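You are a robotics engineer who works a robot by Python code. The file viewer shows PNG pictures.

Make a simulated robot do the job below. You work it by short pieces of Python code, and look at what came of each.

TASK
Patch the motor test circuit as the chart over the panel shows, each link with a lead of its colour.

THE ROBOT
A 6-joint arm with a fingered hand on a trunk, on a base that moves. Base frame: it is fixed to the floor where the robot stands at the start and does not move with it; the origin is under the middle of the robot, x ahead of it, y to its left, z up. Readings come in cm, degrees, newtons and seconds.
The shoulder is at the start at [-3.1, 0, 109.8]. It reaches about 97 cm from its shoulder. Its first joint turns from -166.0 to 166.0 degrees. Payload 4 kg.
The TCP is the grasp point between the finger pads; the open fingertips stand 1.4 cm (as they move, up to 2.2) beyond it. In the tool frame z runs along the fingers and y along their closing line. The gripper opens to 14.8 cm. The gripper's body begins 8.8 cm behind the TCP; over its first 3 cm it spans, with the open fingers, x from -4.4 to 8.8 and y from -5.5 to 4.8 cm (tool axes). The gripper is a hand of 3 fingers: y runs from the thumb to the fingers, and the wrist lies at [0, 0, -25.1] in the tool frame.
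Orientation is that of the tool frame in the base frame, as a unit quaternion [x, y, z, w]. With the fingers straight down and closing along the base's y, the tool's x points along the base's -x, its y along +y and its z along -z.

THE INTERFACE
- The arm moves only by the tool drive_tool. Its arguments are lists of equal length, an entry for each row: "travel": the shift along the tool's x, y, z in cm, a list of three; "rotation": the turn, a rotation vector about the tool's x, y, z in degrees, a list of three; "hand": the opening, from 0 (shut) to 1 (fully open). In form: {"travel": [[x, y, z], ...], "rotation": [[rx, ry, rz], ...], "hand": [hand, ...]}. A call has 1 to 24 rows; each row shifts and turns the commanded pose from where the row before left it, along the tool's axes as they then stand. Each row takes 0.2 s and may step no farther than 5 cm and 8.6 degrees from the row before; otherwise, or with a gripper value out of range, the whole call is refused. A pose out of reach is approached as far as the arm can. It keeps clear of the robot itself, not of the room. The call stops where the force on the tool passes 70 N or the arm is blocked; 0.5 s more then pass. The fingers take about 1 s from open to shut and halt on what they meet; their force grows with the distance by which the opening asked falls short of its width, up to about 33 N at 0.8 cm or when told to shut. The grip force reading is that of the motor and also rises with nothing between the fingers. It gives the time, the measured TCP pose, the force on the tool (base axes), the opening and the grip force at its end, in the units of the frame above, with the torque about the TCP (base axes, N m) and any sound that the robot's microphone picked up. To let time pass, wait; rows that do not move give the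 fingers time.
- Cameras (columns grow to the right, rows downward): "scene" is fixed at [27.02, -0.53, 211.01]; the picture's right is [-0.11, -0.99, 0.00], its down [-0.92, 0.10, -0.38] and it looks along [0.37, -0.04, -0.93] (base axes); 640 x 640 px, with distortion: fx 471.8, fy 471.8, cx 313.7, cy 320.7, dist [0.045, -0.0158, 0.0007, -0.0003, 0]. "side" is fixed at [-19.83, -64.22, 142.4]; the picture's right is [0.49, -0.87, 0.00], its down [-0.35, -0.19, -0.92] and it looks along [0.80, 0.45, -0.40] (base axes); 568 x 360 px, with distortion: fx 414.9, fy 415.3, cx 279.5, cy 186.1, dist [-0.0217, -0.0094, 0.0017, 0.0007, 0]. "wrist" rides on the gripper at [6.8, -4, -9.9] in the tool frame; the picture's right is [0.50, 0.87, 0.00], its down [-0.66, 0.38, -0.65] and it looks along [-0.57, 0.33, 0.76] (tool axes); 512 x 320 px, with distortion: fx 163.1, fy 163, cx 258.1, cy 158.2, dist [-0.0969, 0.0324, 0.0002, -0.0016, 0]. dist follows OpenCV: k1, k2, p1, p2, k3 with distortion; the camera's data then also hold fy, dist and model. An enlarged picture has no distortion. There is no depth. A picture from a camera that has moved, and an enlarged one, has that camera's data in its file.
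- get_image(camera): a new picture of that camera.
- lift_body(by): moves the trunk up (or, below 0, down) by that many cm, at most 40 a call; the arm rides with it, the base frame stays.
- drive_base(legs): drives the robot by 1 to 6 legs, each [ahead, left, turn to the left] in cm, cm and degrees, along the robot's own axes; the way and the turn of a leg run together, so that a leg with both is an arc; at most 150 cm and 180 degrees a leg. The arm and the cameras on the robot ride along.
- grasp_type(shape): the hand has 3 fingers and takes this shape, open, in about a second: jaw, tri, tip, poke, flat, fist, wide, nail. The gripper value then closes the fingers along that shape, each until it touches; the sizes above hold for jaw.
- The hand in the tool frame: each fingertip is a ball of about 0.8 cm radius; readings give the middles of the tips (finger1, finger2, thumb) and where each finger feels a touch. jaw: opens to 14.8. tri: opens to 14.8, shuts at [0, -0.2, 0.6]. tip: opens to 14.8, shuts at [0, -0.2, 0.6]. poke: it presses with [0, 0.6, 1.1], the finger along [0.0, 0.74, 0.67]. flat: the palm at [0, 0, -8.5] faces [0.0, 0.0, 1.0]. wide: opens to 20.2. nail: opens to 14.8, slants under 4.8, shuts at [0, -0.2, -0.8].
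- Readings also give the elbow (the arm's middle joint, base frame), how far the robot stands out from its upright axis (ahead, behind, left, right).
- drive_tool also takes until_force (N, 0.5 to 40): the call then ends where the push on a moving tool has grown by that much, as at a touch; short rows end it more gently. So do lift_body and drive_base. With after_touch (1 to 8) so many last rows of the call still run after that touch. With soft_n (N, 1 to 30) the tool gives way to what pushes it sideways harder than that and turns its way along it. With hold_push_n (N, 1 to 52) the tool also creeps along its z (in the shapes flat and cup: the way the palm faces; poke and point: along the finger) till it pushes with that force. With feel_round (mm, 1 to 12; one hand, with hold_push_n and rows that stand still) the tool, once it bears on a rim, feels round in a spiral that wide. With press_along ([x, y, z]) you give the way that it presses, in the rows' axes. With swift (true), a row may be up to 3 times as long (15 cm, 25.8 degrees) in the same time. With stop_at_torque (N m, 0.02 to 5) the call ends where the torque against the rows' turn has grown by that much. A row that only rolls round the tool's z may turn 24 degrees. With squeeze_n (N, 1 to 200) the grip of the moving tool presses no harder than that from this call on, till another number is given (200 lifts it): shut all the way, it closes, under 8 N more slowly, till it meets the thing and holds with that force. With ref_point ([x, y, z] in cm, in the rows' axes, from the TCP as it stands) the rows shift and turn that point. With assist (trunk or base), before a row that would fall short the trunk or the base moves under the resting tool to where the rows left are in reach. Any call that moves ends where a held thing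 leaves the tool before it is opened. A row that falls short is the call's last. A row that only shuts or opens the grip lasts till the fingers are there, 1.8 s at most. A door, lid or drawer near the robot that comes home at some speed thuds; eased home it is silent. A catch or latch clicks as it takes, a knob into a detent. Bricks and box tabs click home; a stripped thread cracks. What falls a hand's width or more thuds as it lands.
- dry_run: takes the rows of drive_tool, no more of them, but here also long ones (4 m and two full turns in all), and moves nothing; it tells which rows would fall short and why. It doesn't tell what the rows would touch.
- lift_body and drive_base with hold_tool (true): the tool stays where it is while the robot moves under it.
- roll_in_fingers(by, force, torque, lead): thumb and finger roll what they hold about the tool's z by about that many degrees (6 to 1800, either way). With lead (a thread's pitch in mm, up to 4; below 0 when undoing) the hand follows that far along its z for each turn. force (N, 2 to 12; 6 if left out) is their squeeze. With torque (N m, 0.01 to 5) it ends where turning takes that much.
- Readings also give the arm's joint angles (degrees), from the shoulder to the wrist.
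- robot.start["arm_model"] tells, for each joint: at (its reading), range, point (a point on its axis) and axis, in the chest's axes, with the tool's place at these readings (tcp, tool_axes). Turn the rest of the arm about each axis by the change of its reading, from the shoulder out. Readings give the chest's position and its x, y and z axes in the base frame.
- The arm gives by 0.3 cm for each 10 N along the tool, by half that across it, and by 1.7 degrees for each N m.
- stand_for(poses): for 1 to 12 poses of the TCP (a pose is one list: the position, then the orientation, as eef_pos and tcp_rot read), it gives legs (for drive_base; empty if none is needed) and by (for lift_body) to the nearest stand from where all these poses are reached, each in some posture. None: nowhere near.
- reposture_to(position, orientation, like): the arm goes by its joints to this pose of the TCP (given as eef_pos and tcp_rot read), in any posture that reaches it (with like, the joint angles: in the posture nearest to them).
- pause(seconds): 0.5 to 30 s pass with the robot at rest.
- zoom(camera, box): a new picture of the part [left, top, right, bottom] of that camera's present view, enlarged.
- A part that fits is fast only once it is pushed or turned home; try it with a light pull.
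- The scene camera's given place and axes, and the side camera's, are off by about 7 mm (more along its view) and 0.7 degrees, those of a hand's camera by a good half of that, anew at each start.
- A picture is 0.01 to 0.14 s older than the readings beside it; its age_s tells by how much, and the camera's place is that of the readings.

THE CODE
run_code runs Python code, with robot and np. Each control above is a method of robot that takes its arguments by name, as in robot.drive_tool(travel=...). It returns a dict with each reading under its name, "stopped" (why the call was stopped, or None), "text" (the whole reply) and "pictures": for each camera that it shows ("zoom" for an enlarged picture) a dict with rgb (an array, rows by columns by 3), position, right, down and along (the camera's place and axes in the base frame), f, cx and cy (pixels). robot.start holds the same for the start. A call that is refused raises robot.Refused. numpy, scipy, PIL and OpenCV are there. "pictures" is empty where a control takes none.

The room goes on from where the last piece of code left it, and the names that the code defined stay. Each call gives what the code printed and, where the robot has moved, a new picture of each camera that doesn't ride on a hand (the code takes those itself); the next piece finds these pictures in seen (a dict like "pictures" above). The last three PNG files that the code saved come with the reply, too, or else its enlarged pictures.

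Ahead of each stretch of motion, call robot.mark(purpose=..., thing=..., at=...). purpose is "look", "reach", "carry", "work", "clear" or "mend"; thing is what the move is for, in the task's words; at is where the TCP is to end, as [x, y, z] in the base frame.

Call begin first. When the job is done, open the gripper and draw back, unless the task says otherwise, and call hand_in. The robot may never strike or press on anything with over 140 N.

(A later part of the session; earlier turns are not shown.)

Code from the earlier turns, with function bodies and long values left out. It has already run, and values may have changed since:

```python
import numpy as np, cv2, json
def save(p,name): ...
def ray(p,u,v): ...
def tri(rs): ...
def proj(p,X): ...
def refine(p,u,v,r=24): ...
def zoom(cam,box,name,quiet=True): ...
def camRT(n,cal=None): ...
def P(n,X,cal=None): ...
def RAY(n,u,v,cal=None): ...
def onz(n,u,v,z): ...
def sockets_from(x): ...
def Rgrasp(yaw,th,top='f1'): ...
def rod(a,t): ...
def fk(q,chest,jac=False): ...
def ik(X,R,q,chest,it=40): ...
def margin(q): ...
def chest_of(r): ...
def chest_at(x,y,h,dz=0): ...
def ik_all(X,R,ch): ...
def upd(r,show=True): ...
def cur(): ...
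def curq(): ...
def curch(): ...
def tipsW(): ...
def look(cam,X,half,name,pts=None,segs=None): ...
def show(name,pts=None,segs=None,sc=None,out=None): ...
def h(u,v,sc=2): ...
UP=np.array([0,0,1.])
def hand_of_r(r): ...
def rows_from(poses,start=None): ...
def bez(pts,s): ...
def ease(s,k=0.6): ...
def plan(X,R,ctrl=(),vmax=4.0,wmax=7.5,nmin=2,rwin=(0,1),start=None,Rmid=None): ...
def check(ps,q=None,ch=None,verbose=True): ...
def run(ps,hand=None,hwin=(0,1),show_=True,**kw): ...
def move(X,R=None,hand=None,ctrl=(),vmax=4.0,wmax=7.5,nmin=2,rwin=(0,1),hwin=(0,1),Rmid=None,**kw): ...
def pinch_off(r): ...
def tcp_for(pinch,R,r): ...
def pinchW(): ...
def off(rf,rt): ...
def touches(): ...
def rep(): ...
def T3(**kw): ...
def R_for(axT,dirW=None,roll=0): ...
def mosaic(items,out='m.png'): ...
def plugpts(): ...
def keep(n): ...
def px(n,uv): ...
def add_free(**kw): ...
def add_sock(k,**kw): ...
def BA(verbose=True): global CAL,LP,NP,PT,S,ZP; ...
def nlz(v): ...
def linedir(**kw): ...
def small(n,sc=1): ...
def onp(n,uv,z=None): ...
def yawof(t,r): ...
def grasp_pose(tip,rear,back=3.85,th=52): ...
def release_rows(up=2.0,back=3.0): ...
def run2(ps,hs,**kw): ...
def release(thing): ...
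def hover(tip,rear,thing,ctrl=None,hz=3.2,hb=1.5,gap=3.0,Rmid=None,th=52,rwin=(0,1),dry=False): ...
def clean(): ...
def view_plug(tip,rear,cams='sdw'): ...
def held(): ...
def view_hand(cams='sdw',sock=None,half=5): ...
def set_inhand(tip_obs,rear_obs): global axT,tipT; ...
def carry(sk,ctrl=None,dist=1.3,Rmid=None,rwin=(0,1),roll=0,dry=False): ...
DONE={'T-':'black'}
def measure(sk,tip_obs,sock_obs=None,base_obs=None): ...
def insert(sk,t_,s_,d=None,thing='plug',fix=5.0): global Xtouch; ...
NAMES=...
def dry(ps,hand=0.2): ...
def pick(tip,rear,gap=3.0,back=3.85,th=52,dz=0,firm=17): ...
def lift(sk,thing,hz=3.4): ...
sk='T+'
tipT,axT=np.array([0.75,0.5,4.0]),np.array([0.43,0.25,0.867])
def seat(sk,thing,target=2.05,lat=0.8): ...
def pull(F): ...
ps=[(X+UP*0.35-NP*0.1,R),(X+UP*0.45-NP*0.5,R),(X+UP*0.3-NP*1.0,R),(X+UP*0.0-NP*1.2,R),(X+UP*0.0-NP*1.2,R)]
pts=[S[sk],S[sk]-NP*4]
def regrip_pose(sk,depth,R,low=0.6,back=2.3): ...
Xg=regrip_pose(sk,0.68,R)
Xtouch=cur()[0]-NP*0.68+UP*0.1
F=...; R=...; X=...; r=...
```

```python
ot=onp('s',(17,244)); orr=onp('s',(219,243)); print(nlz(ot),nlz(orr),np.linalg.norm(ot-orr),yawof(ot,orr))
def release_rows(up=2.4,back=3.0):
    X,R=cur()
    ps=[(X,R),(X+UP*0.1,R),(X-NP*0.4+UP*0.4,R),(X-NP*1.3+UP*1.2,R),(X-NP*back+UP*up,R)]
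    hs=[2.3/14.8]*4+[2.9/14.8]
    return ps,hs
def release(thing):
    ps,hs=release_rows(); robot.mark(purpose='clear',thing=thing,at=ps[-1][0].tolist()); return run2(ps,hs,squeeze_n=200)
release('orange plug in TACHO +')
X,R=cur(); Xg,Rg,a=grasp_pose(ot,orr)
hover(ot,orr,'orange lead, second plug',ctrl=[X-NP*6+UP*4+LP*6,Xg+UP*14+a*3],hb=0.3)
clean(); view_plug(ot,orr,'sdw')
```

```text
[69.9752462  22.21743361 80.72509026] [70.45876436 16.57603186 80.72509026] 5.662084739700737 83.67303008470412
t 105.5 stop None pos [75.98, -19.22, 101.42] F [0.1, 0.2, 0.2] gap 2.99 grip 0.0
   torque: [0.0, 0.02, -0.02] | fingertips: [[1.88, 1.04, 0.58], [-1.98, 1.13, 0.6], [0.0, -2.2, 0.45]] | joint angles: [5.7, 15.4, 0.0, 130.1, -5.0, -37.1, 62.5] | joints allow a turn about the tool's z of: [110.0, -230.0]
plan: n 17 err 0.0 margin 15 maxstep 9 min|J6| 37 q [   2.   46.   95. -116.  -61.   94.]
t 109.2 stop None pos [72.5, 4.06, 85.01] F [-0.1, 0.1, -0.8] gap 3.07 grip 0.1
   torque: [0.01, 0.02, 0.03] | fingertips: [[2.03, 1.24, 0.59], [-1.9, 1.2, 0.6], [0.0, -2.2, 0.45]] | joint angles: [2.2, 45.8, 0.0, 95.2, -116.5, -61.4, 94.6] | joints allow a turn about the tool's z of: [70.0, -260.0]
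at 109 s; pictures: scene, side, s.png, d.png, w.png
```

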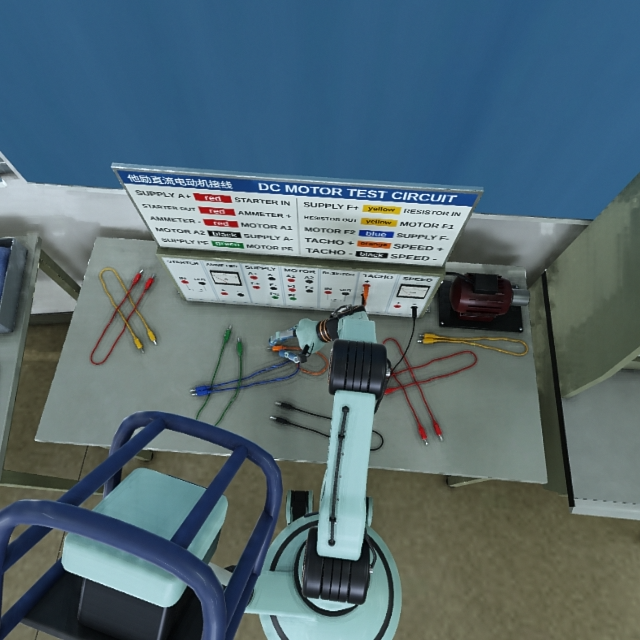

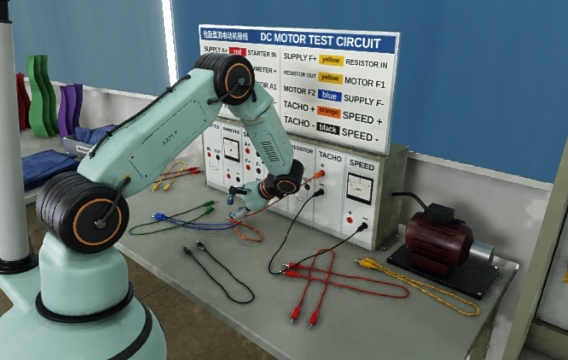

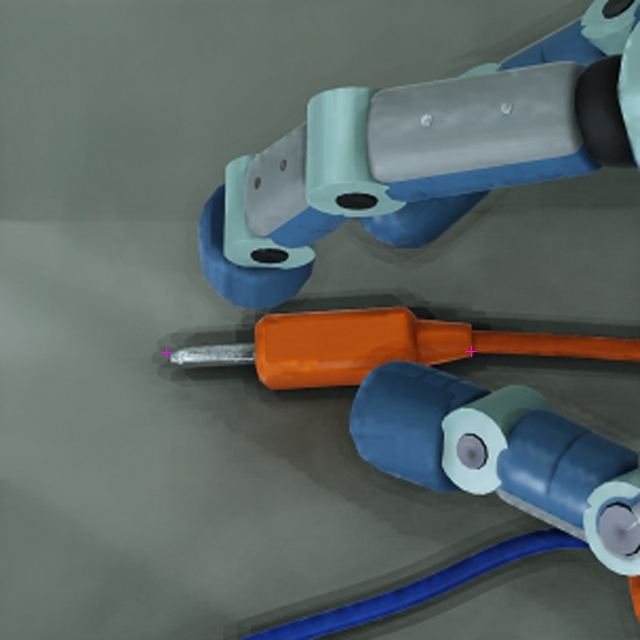

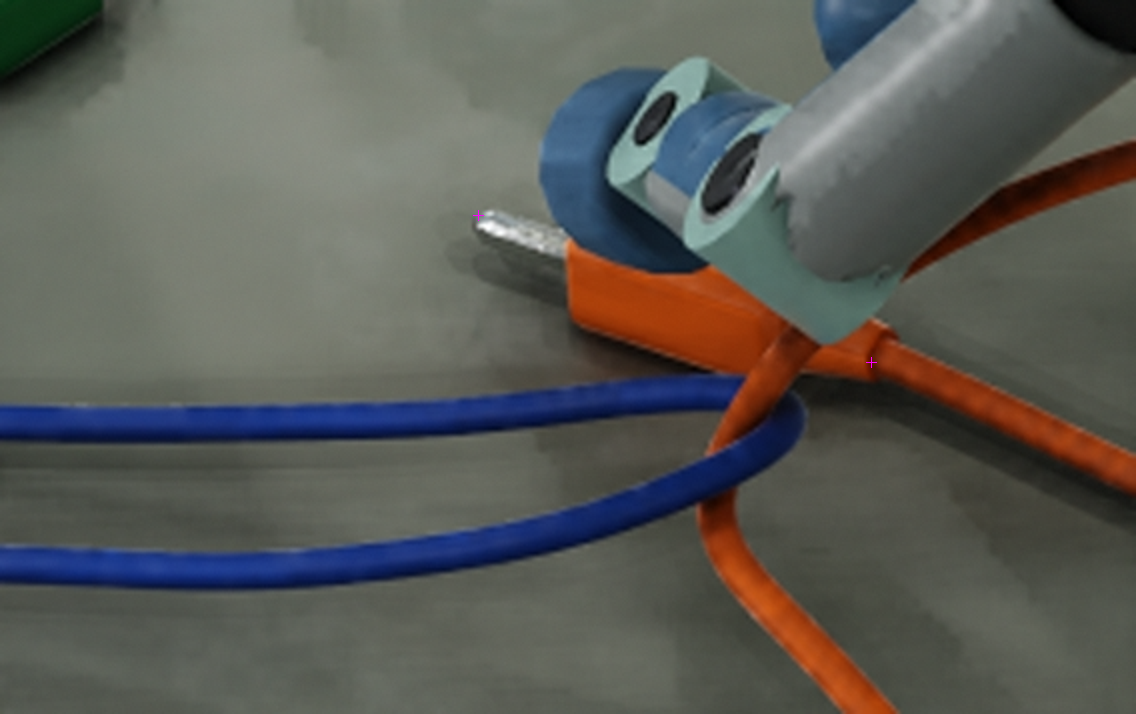

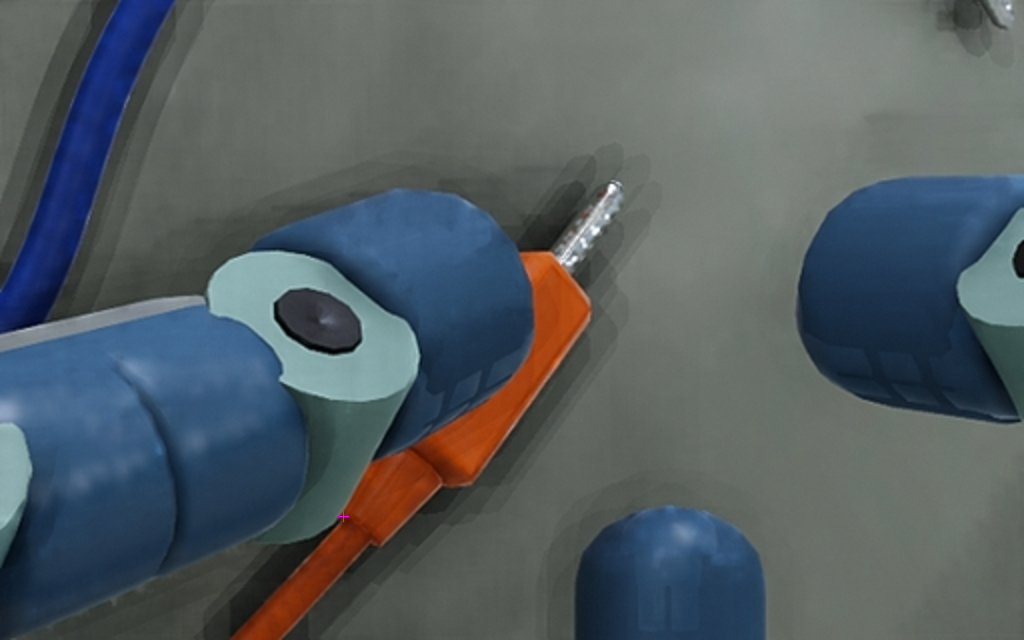

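```python
ot,e=T3(s=(168,357),d=(475,219),w=(617,183)); orr,e2=T3(s=(472,341),d=(880,350),w=(361,531)); print(ot,np.round(e,2),orr,np.round(e2,2)); ot[2]=orr[2]=ZP
TIPT0,AXT0=np.array([0.65,0.52,4.05]),np.array([0.415,0.235,0.879]); AXT0/=np.linalg.norm(AXT0)
sk='SP+'
def pick_lift(t,r,sk,thing,**kw):
    global tipT,axT
    ok=pick(t,r,**kw); print('picked',ok); tipT,axT=TIPT0.copy(),AXT0.copy()
    if ok: robot.mark(purpose='carry',thing=thing+' to '+NAMES[sk],at=(S[sk]-NP*2.2+UP).tolist())
    return ok
if pick_lift(ot,orr,sk,'orange lead, second plug'):
    carry(sk,ctrl=lambda X,Xp:[X+UP*14,X+UP*22-LP*15-NP*4,Xp-NP*9+UP*20,Xp-NP*5+UP*2],rwin=(0.08,0.85),dist=1.5); rep()
    clean(); view_hand(sock=sk)
else: clean(); view_plug(ot,orr)
```

```text
[72.88231897  8.12723291 80.69809565] [0.02 0.04 0.06] [72.5213666   2.51956557 80.81277194] [0.02 0.04 0.04]
t 110.8 stop None pos [72.55, 4.32, 82.03] F [0.4, -0.6, 0.9] gap 1.96 grip 4.2
   torque: [-0.01, 0.01, 0.02] | fingertips: [[0.16, 0.01, -0.16], [-0.83, 0.88, 0.22], [0.07, -1.33, 0.37]] | touch: [[-0.32, 0.15, 0.41], [-0.71, 0.31, 0.32], [-0.36, -0.83, 0.5]] | joint angles: [1.7, 49.8, 0.0, 92.3, -117.6, -61.1, 93.4] | joints allow a turn about the tool's z of: [80.0, -260.0]
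t 112.3 stop None pos [72.61, 4.22, 81.71] F [0.9, 0.2, 4.4] gap 1.4 grip 2.6
   torque: [0.03, -0.01, -0.02] | fingertips: [[0.87, 0.59, 0.37], [-1.03, 0.96, 0.49], [0.01, -1.27, 0.49]] | touch: [-, [-0.7, 0.37, 0.39], [-0.33, -0.98, 0.84]] | joint angles: [2.0, 50.7, 0.0, 91.9, -116.8, -61.7, 92.2] | joints allow a turn about the tool's z of: [80.0, -260.0]
tipsW [[72.75, 5.15, 82.31], [73.96, 4.26, 81.09], [71.51, 4.3, 80.91]]
touchW [None, [73.28, 4.23, 81.14], [71.95, 4.46, 80.58]]
t 113.1 stop None pos [72.61, 4.21, 81.72] F [0.6, -0.5, 4.5] gap 1.27 grip 16.9
   mean force: [0.52, -0.12, 4.28] | torque: [0.02, -0.01, -0.03] | fingertips: [[0.33, 0.08, -0.04], [-0.61, 0.84, 0.39], [-0.04, -1.0, 0.33]] | touch: [[0.02, -0.01, 0.72], [-0.48, 0.47, 0.93], [-0.1, -0.48, 0.55]] | joint angles: [2.0, 50.7, 0.0, 91.9, -116.7, -61.7, 92.1] | joints allow a turn about the tool's z of: [80.0, -260.0]
tipsW [[72.52, 4.38, 82.0], [73.66, 4.38, 81.4], [71.77, 4.2, 81.09]]
touchW [[72.63, 4.79, 81.29], [73.3, 4.79, 81.01], [72.27, 4.47, 81.12]]
err [-0.09  0.02  0.04]
picked False
at 113 s; pictures: scene, side, s.png, d.png, w.png
```

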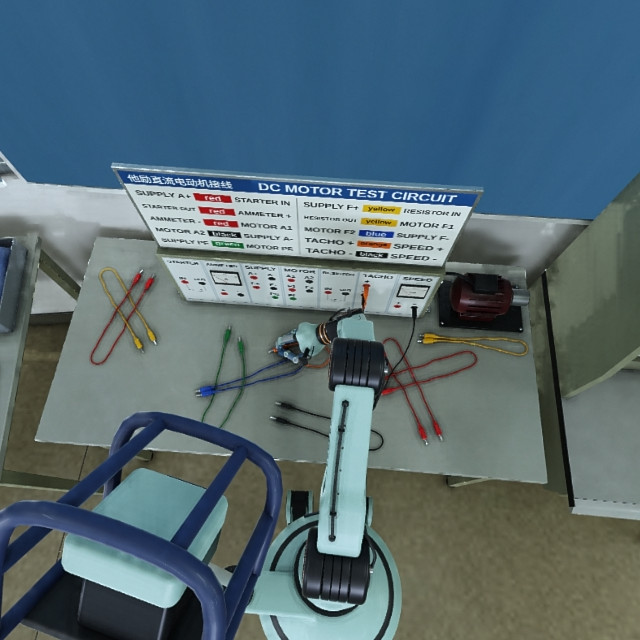

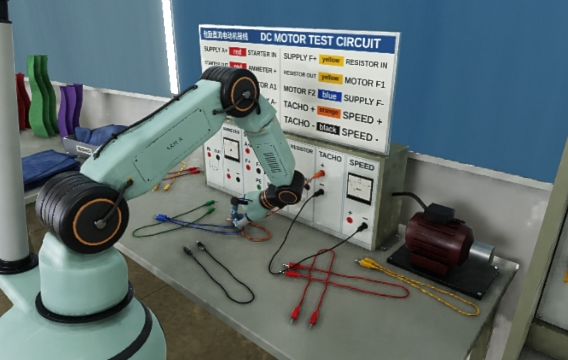

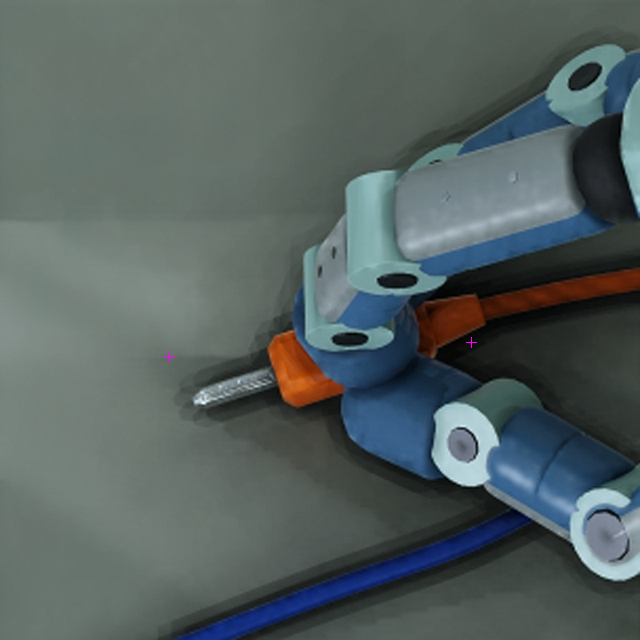

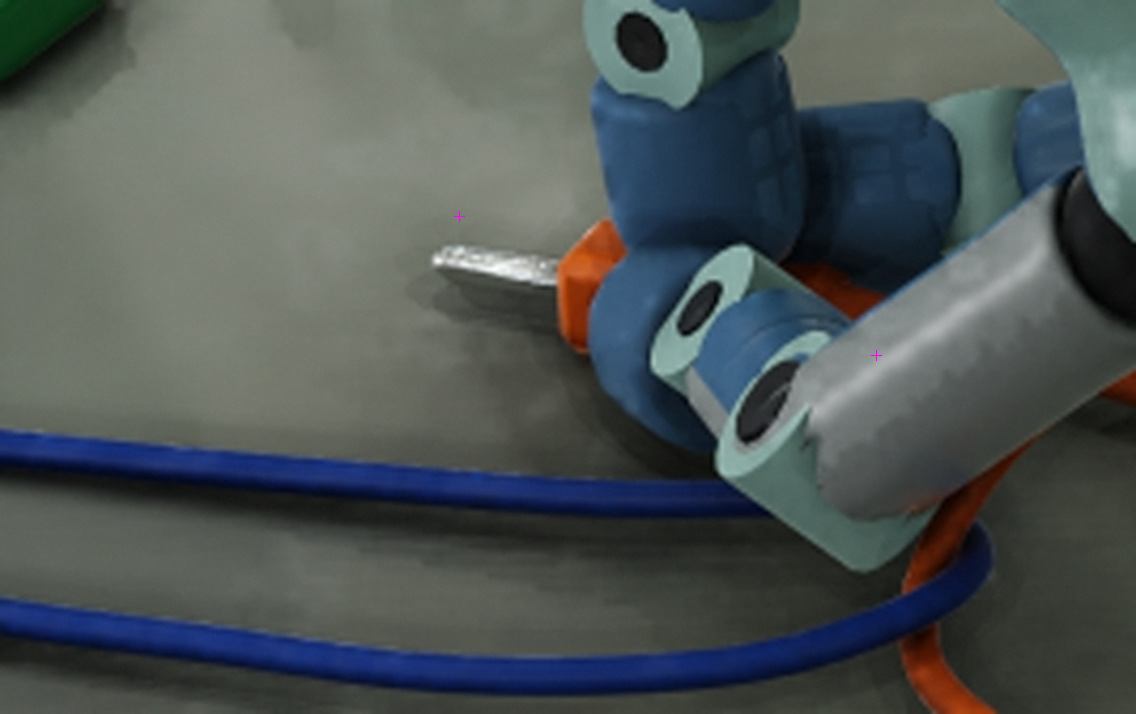

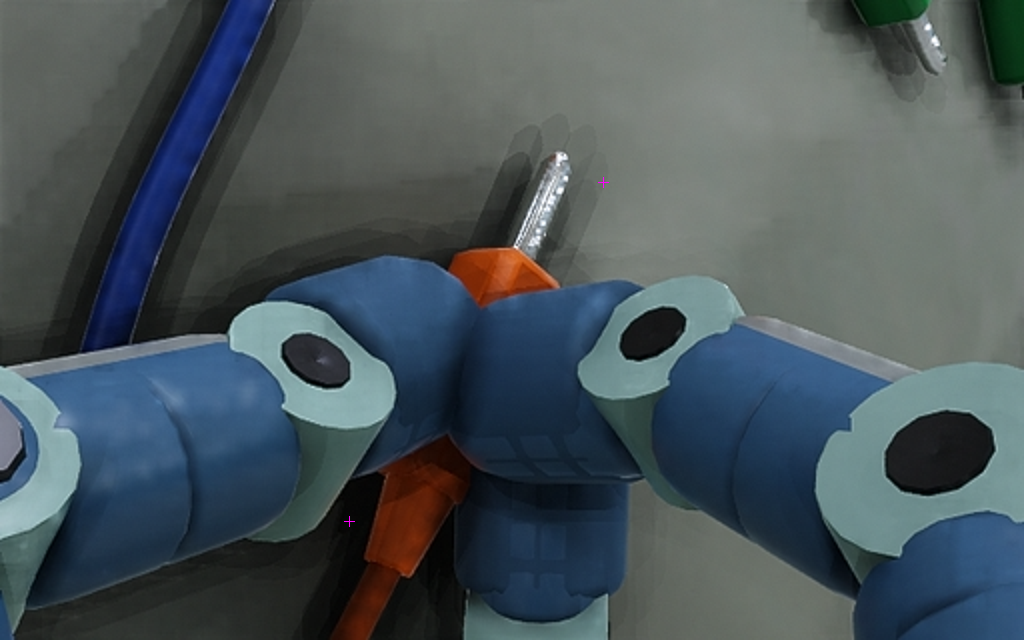

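```python
def pick(tip,rear,gap=2.6,back=3.85,th=52,dz=0,firm=10):
    Xg,Rg,a=grasp_pose(tip,rear,back,th); Xg=Xg+UP*dz; X,R=cur()
    A=Xg+UP*0.5
    ps=plan(A,Rg,ctrl=[A+UP*0.5*(X[2]-A[2])],vmax=1.1,wmax=5,nmin=3); ps.append(ps[-1]); hs=[gap/14.8]*len(ps)
    r=run2(ps,hs,squeeze_n=200)
    if r['stopped']: return False
    ps=[(np.r_[Xg[:2],Xg[2]+z],Rg) for z in [0.35,0.22,0.1,0.0,-0.08,-0.14,-0.16,-0.16]]
    r=run2(ps,[0]*len(ps),squeeze_n=3); rep()
    X,R=cur(); r=run2([(X,R)]*2,[0]*2,squeeze_n=firm); rep()
    e=cur()[0]-Xg; print('err',np.round([e@a,e@np.cross(UP,a),e[2]],2))
    t=tipsW(); return bool(max(t[1][2],t[2][2])<81.15+dz+(tip[2]-ZP) and np.linalg.norm(t[1]-t[2])>1.9)
X,R=cur()
robot.mark(purpose='mend',thing='orange lead, second plug: grip anew',at=X.tolist())
r=run2([(X+UP*0.2,R),(X+UP*0.6,R),(X+UP*0.9,R)],[2.7/14.8]*3,squeeze_n=200)
clean(); view_plug(ot,orr,'sw')
```

```text
t 114.1 stop None pos [72.5, 4.17, 82.44] F [0.4, 0.8, 0.1] gap 2.86 grip 0.1
   torque: [-0.03, 0.01, -0.04] | fingertips: [[1.91, 1.0, 0.66], [-2.04, 1.09, 0.59], [0.04, -2.18, 0.54]] | joint angles: [2.0, 49.6, 0.0, 92.7, -117.0, -61.8, 92.5] | joints allow a turn about the tool's z of: [80.0, -260.0]
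at 115 s; pictures: scene, side, s.png, w.png
```

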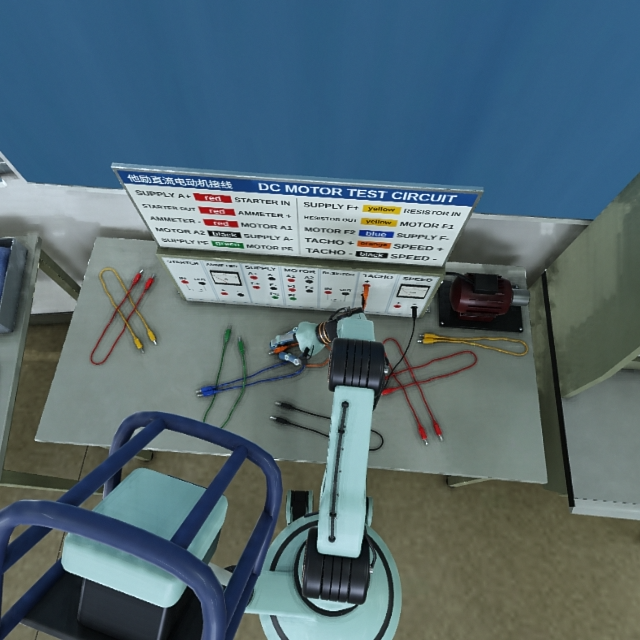

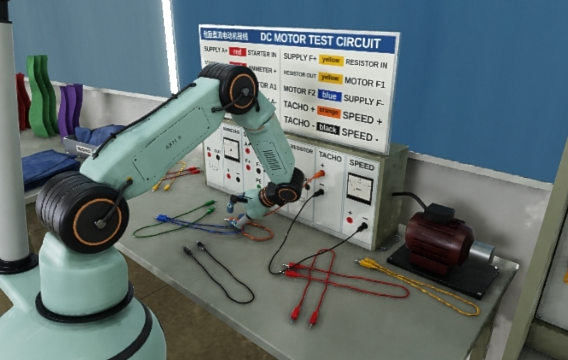

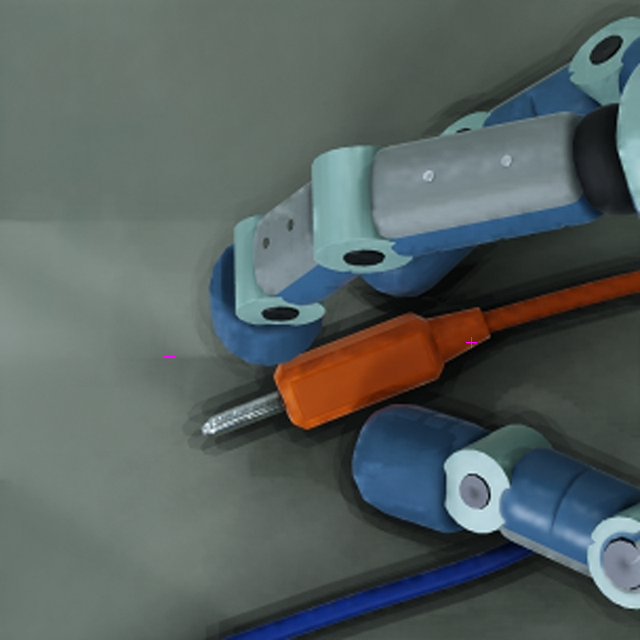

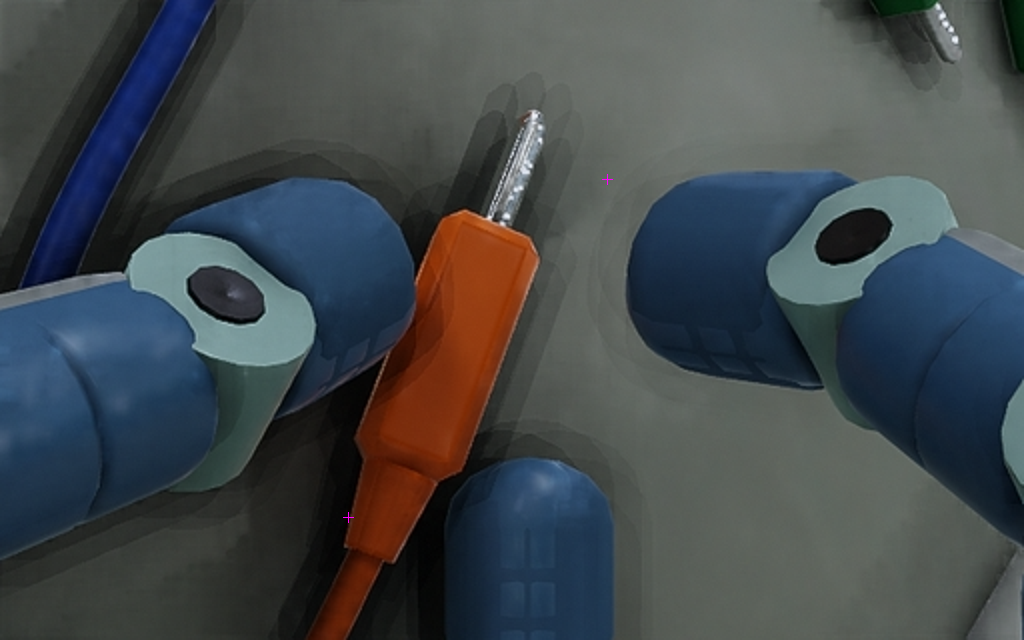

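```python
ot,e=T3(s=(202,432),w=(534,112)); orr,e2=T3(s=(486,322),w=(369,557)); print(ot,np.round(e,2),orr,np.round(e2,2),np.linalg.norm(ot-orr),yawof(ot,orr))
clean(); look('side',(ot+orr)/2,5,'d',[ot,orr]);
```

```text
[71.28358485  7.61668843 80.96334714] [0.02 0.02] [72.7105136   2.20879224 81.20534877] [0. 0.] 5.59821682432421 104.781191028618
at 115 s; pictures: d.png
```

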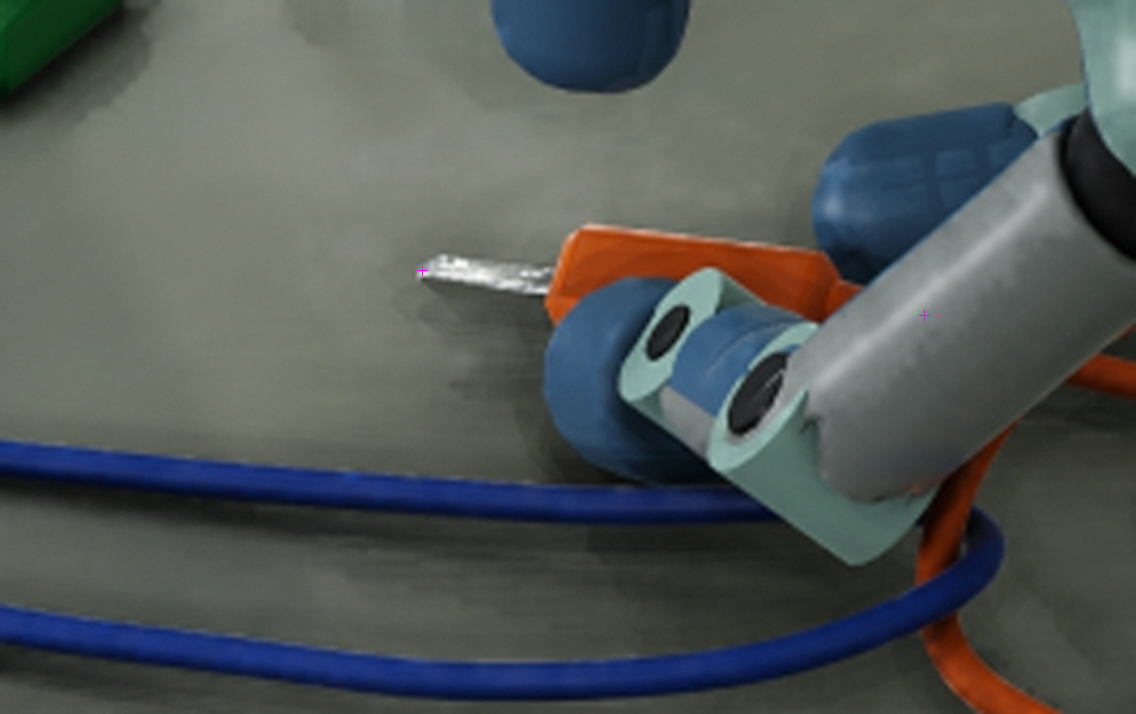

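```python
ot[2]=orr[2]=ZP
robot.mark(purpose='reach',thing='orange lead, second plug',at=grasp_pose(ot,orr)[0].tolist())
if pick_lift(ot,orr,sk,'orange lead, second plug',gap=2.7):
    X,R=cur(); r=run2([(X+UP*3.4*d,R) for d in [0.12,0.3,0.56,0.82,1]],[0]*5); rep()
clean(); view_hand('sw')
```

```text
t 116.3 stop None pos [72.42, 3.85, 82.01] F [-0.5, 0.6, -0.5] gap 2.87 grip 0.0
   torque: [0.05, -0.01, 0.01] | fingertips: [[1.91, 1.0, 0.66], [-1.97, 1.07, 0.62], [0.04, -2.18, 0.54]] | joint angles: [0.3, 56.2, 0.0, 76.1, -133.0, -74.9, 95.9] | joints allow a turn about the tool's z of: [70.0, -260.0]
t 118.3 stop None pos [72.22, 4.02, 81.84] F [-0.3, 0.1, 2.8] gap 0.81 grip 3.0
   torque: [0.04, 0.03, 0.02] | fingertips: [[0.47, 0.2, 0.59], [-1.23, 0.79, 0.55], [-0.04, -1.41, 0.64]] | touch: [[0.16, 0.11, 1.19], [-1.05, 0.23, 0.53], [-0.29, -0.95, 0.74]] | joint angles: [0.3, 56.5, 0.0, 76.3, -132.8, -74.6, 95.5] | joints allow a turn about the tool's z of: [70.0, -260.0]
tipsW [[71.96, 4.75, 81.88], [73.47, 4.38, 80.97], [71.04, 3.75, 80.87]]
touchW [[71.96, 5.04, 81.26], [72.93, 4.14, 80.88], [71.53, 3.98, 80.82]]
t 119.0 stop None pos [72.2, 4.04, 81.87] F [-0.7, 1.2, 4.4] gap 0.82 grip 10.0
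   mean force: [-0.89, 1.01, 3.22] | torque: [0.11, 0.03, -0.01] | fingertips: [[0.47, 0.2, 0.59], [-1.14, 0.78, 0.55], [0.06, -1.3, 0.53]] | touch: [[0.02, 0.14, 1.33], [-0.86, 0.2, 0.55], [-0.24, -0.85, 0.55]] | joint angles: [0.3, 56.5, 0.0, 76.3, -132.8, -74.7, 95.5] | joints allow a turn about the tool's z of: [70.0, -260.0]
tipsW [[71.94, 4.77, 81.91], [73.38, 4.43, 81.06], [71.07, 3.79, 81.08]]
touchW [[72.02, 5.13, 81.12], [72.77, 4.23, 81.02], [71.59, 3.93, 81.04]]
err [0.14 0.03 0.19]
picked True
t 120.5 stop None pos [72.06, 4.04, 85.05] F [0.9, -0.7, 0.4] gap 0.85 grip 6.7
   torque: [0.0, -0.05, 0.02] | fingertips: [[0.19, 0.1, 0.51], [-1.12, 0.69, 0.53], [-0.07, -1.38, 0.5]] | touch: [[-0.29, -0.19, 0.84], [-0.83, 0.14, 0.47], [-0.25, -0.77, 0.66]] | joint angles: [0.3, 52.4, 0.0, 78.6, -133.2, -75.8, 97.0] | joints allow a turn about the tool's z of: [70.0, -260.0]
tipsW [[71.91, 4.55, 84.9], [73.17, 4.37, 84.23], [70.95, 3.68, 84.16]]
touchW [[71.92, 4.47, 84.26], [72.58, 4.15, 84.25], [71.49, 4.04, 84.17]]
at 120 s; pictures: scene, side, s.png, w.png
```

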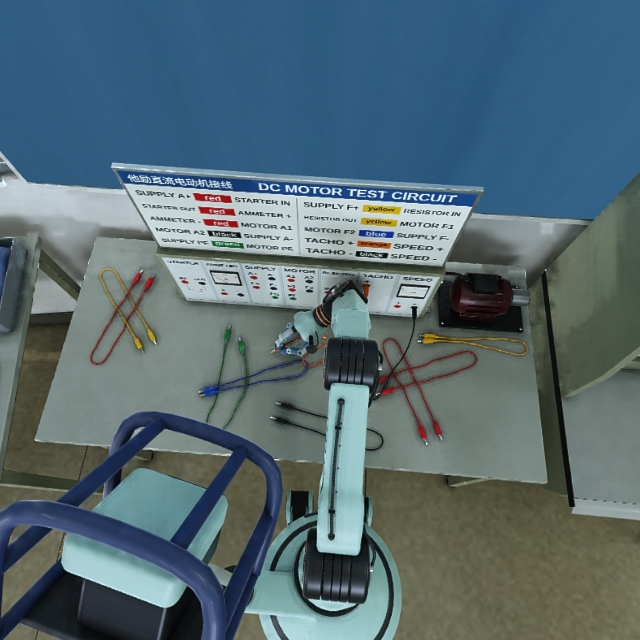

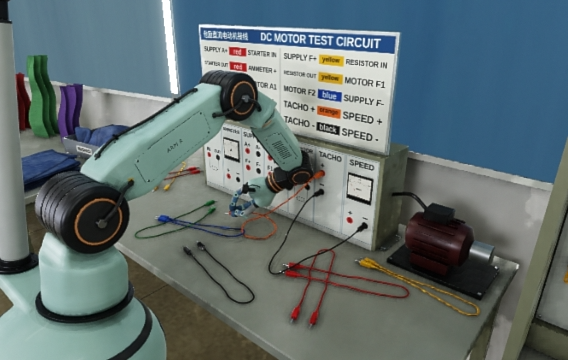

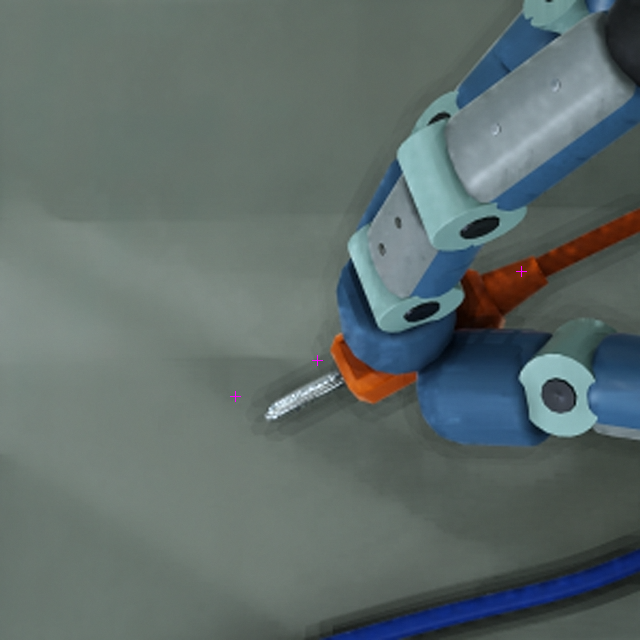

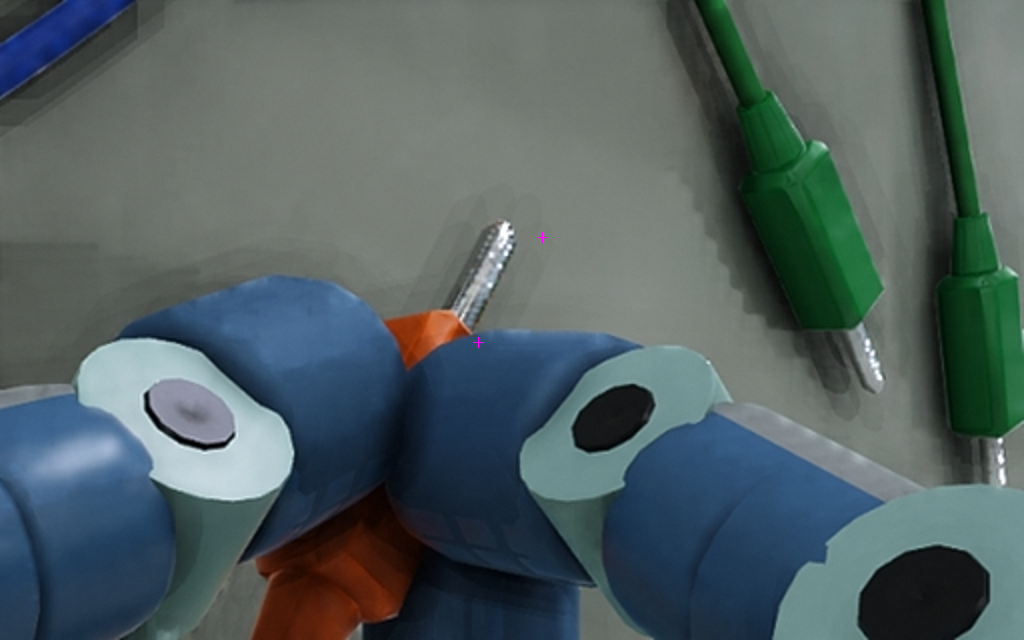

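```python
DP=S['SPE']@NP
def box_dist(p,lo,hi):
    q=nlz(p); return np.linalg.norm(np.maximum(np.maximum(np.array(lo)-q,q-np.array(hi)),0))
BOXES={'panel':([DP,-24,80],[DP+16,50,106]),'chart':([DP+3,-24,105],[DP+7,50,138]),'motor':([DP-2,-56,80],[DP+22,-25,98])}
def clearance(x,r,q,ch):
    pts=fk(q,ch,True)[3]; W=x-r[:,2]*25.1; E=pts[2]
    sph=[(W,5.8),(x-r[:,2]*17,4.2),(x-r[:,2]*11.5,5.0),(x+r@np.array([7.2,-4.2,-10.5]),2.3),(W+(E-W)*0.3,5),(W+(E-W)*0.65,5.5),(E,7.5)]
    best=(99,'')
    for i,(c,rad) in enumerate(sph):
        for k,(lo,hi) in BOXES.items():
            d=box_dist(c,lo,hi)-rad
            if d<best[0]: best=(d,f'{k}:{i}')
        d=c[2]-80.1-rad
        if d<best[0]: best=(d,f'table:{i}')
        for k in DONE:
            s=nlz(S[k]); d=box_dist(c,s-[4,.65,.65],s+[0,.65,.65])-rad
            if d<best[0]: best=(d,f'{k}:{i}')
    return best
def check(ps,q=None,ch=None,verbose=True):
    q=curq() if q is None else q; ch=ch or curch(); worst=0;mm=999;step=0;w6=999;cl=(99,'',0)
    for i,(x,r) in enumerate(ps):
        q2,e=ik(x,r,q,ch); step=max(step,np.abs(q2-q).max()); q=q2; worst=max(worst,e); mm=min(mm,margin(q)); w6=min(w6,abs(q[4]))
        c=clearance(x,r,q,ch)
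        if c[0]<cl[0]: cl=(round(c[0],1),c[1],i)
    if verbose: print('plan: n',len(ps),'err',round(worst,2),'margin',round(mm),'maxstep',round(step),'min|J6|',round(w6),'q',q.round(0),'clear',cl)
    return worst<0.1 and mm>1 and (cl[0]>0.3 or cl[2]==0)
print(clearance(*cur(),curq(),curch()))
X,R=cur(); t_,e=T3(s=(266,418),w=(505,222)); o,dd=RAY('s',541,267)
ts=np.linspace(120,135,1501); c=[o+dd*t for t in ts]; cand=[p for p in c if abs(np.linalg.norm(p-t_)-5.6)<0.005]; print(t_,e,np.round(cand,2))
ctrl=lambda X,Xp:[X+UP*14-NP*5,X+UP*22-LP*15-NP*5,Xp-NP*9+UP*20,Xp-NP*5+UP*2]
ps=carry(sk,ctrl=ctrl,rwin=(0.0,0.8),dist=1.5,dry=True)
clean(); look('side',t_,5,'d',[t_]);
```

```text
(np.float64(-1.597212045249158), 'T+:0')
[70.76831192  7.12972828 83.31046527] [np.float64(0.04600751563815253), np.float64(0.046007515638149254)] [[72.61  1.95 84.41]
 [72.61  1.95 84.4 ]
 [72.61  1.95 84.39]
 [72.62  1.95 84.38]
 [72.62  1.95 84.37]
 [72.62  1.95 84.36]
 [72.63  1.95 84.36]
 [72.63  1.95 84.35]
 [72.63  1.95 84.34]
 [72.64  1.95 84.33]
 [72.64  1.95 84.32]
 [72.64  1.95 84.31]
 [72.65  1.95 84.3 ]
 [72.91  1.97 83.58]
 [72.91  1.97 83.57]
 [72.91  1.97 83.57]
 [72.92  1.97 83.56]
 [72.92  1.97 83.55]
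 [72.92  1.97 83.54]
 [72.93  1.97 83.53]
 [72.93  1.97 83.52]
 [72.93  1.97 83.51]
 [72.94  1.97 83.5 ]
 [72.94  1.97 83.49]
 [72.94  1.97 83.48]
 [72.95  1.97 83.47]]
plan: n 28 err 0.0 margin 13 maxstep 11 min|J6| 50 q [ 21.  37. 123. -24. -52.  68.] clear (np.float64(-1.1), 'T+:0', 0)
at 120 s; pictures: d.png
```

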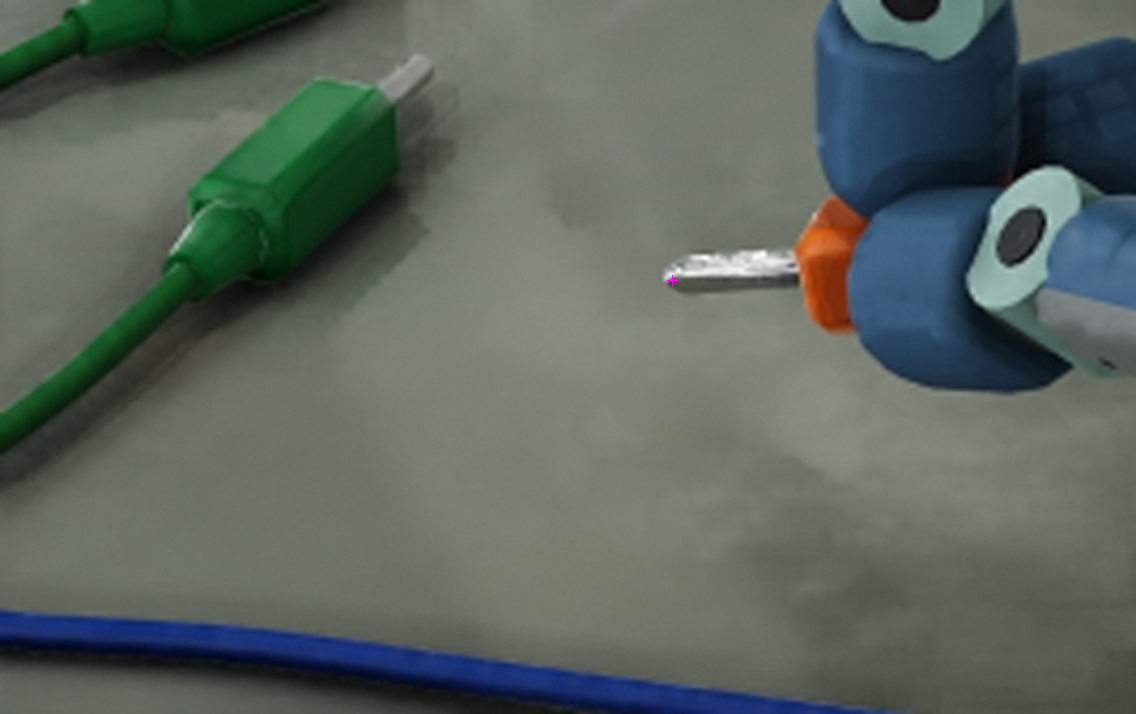

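```python
X,R=cur(); r_=np.array([72.62,1.95,84.37]); ax=(t_-r_)/np.linalg.norm(t_-r_); tipT=R.T@(t_-X); axT=R.T@ax; print(tipT,axT)
carry(sk,ctrl=ctrl,rwin=(0.0,0.8),dist=1.4); rep()
clean(); view_hand(sock=sk)
```

```text
[ 0.80564421 -0.05298283  3.68632476] [0.43337485 0.15603154 0.88760374]
plan: n 29 err 0.0 margin 11 maxstep 11 min|J6| 50 q [ 18.  38. 124. -14. -54.  63.] clear (np.float64(-1.1), 'T+:0', 0)
t 127.5 stop None pos [74.38, -29.58, 88.16] F [-0.2, 0.1, 0.2] gap 0.81 grip 6.4
   torque: [0.02, 0.01, -0.02] | fingertips: [[0.05, -0.13, 0.36], [-1.12, 0.69, 0.53], [-0.03, -1.3, 0.56]] | touch: [[-0.53, -0.16, 0.62], [-0.83, 0.23, 0.54], [-0.31, -0.91, 0.47]] | joint angles: [18.1, 38.3, 0.0, 123.4, -14.4, -54.7, 63.1] | joints allow a turn about the tool's z of: [110.0, -230.0]
tipsW [[74.72, -29.54, 87.97], [74.24, -30.78, 87.41], [74.87, -28.6, 87.26]]
touchW [[74.64, -29.82, 87.41], [74.41, -30.26, 87.4], [74.64, -29.03, 87.28]]
at 128 s; pictures: scene, side, s.png, d.png, w.png
```

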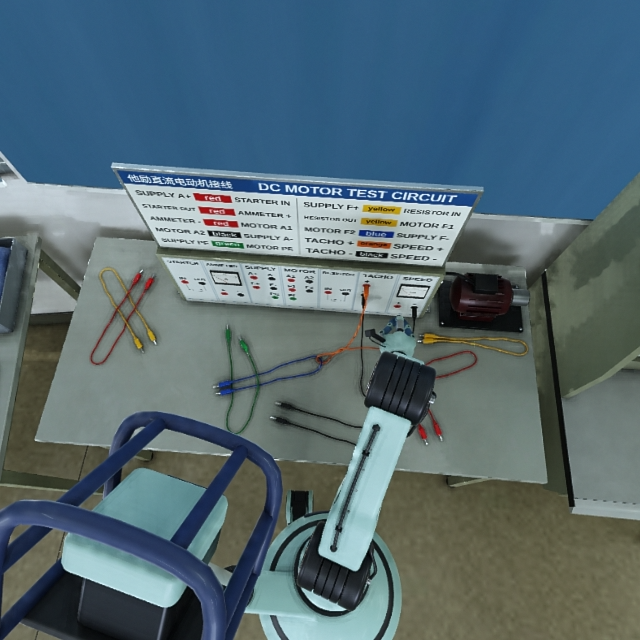

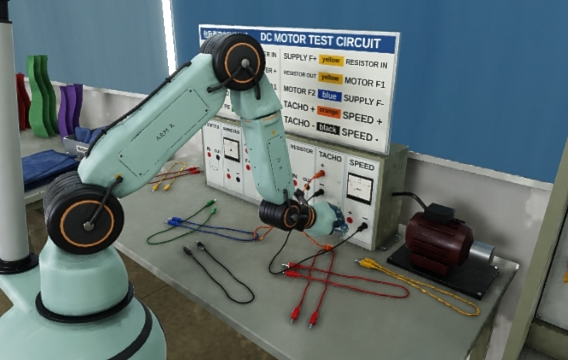

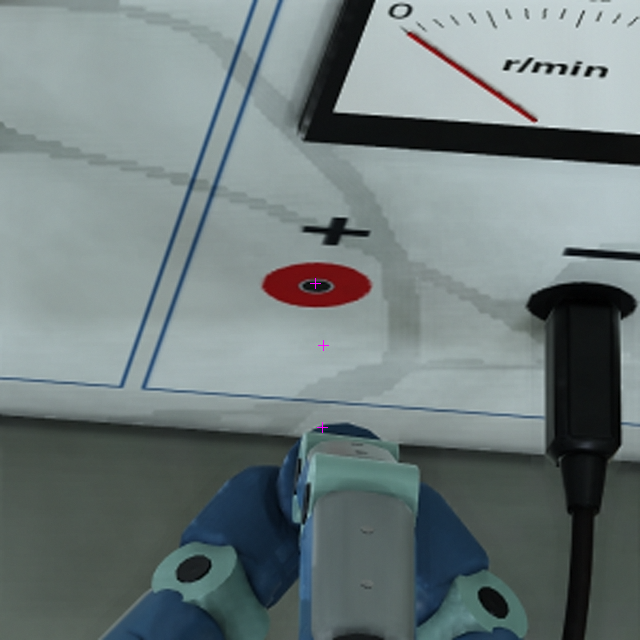

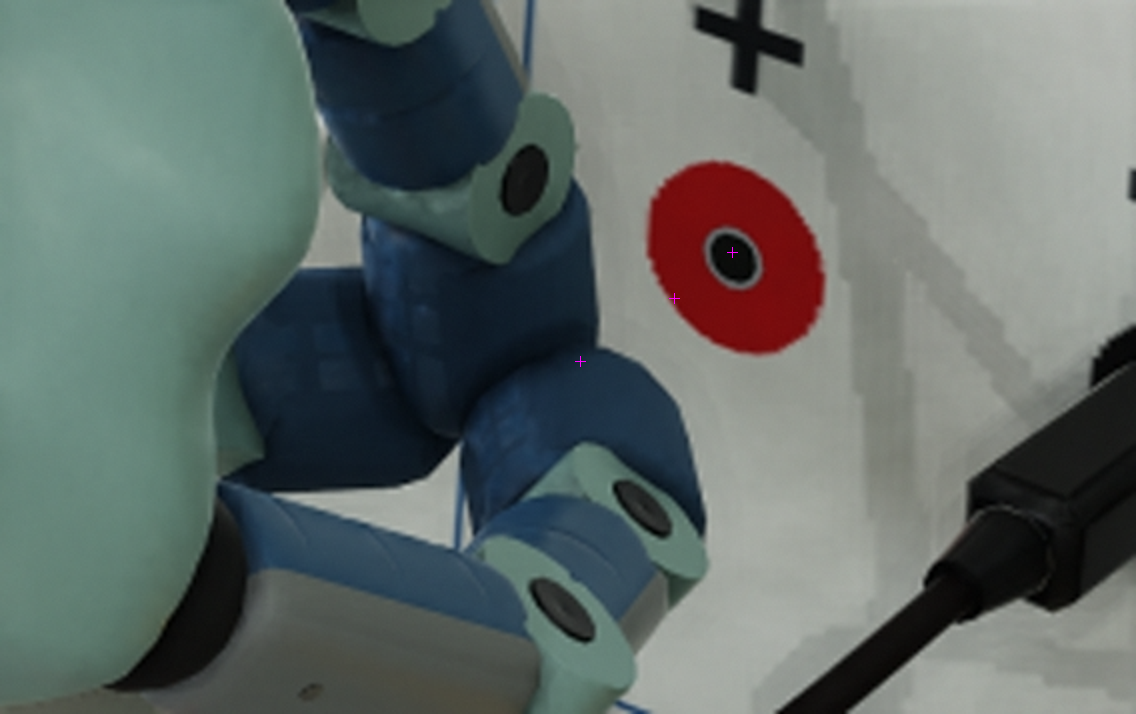

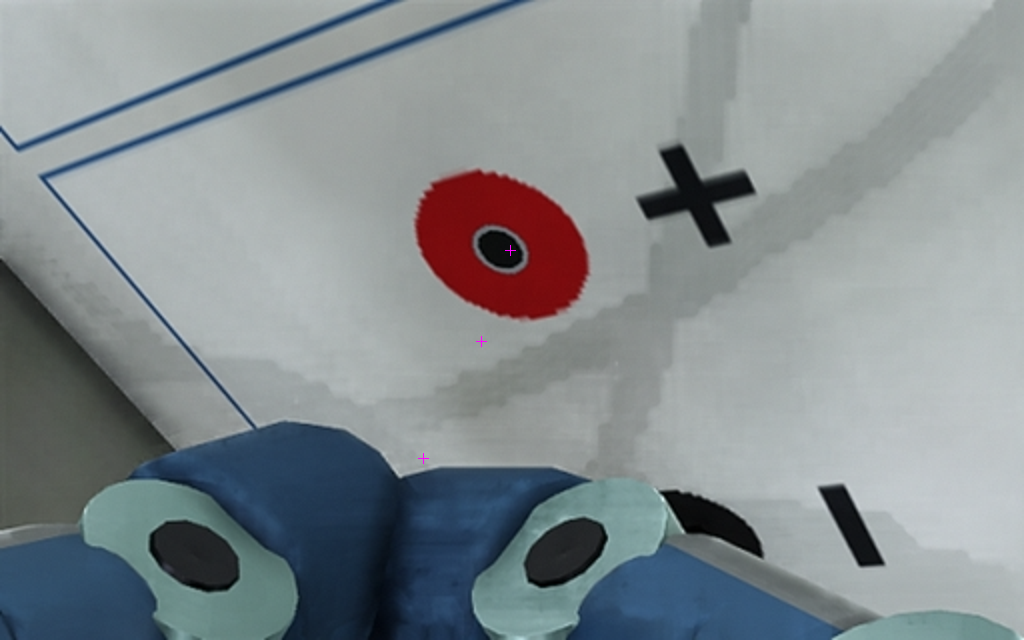

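```python
clean(); look('side',[69,-22,83],16,'d'); look('scene',[68,-12,83],20,'s'); zoom('wrist',[0,0,512,320],'w'); show('w')
```

```text
at 128 s; pictures: d.png, s.png, w.png
```

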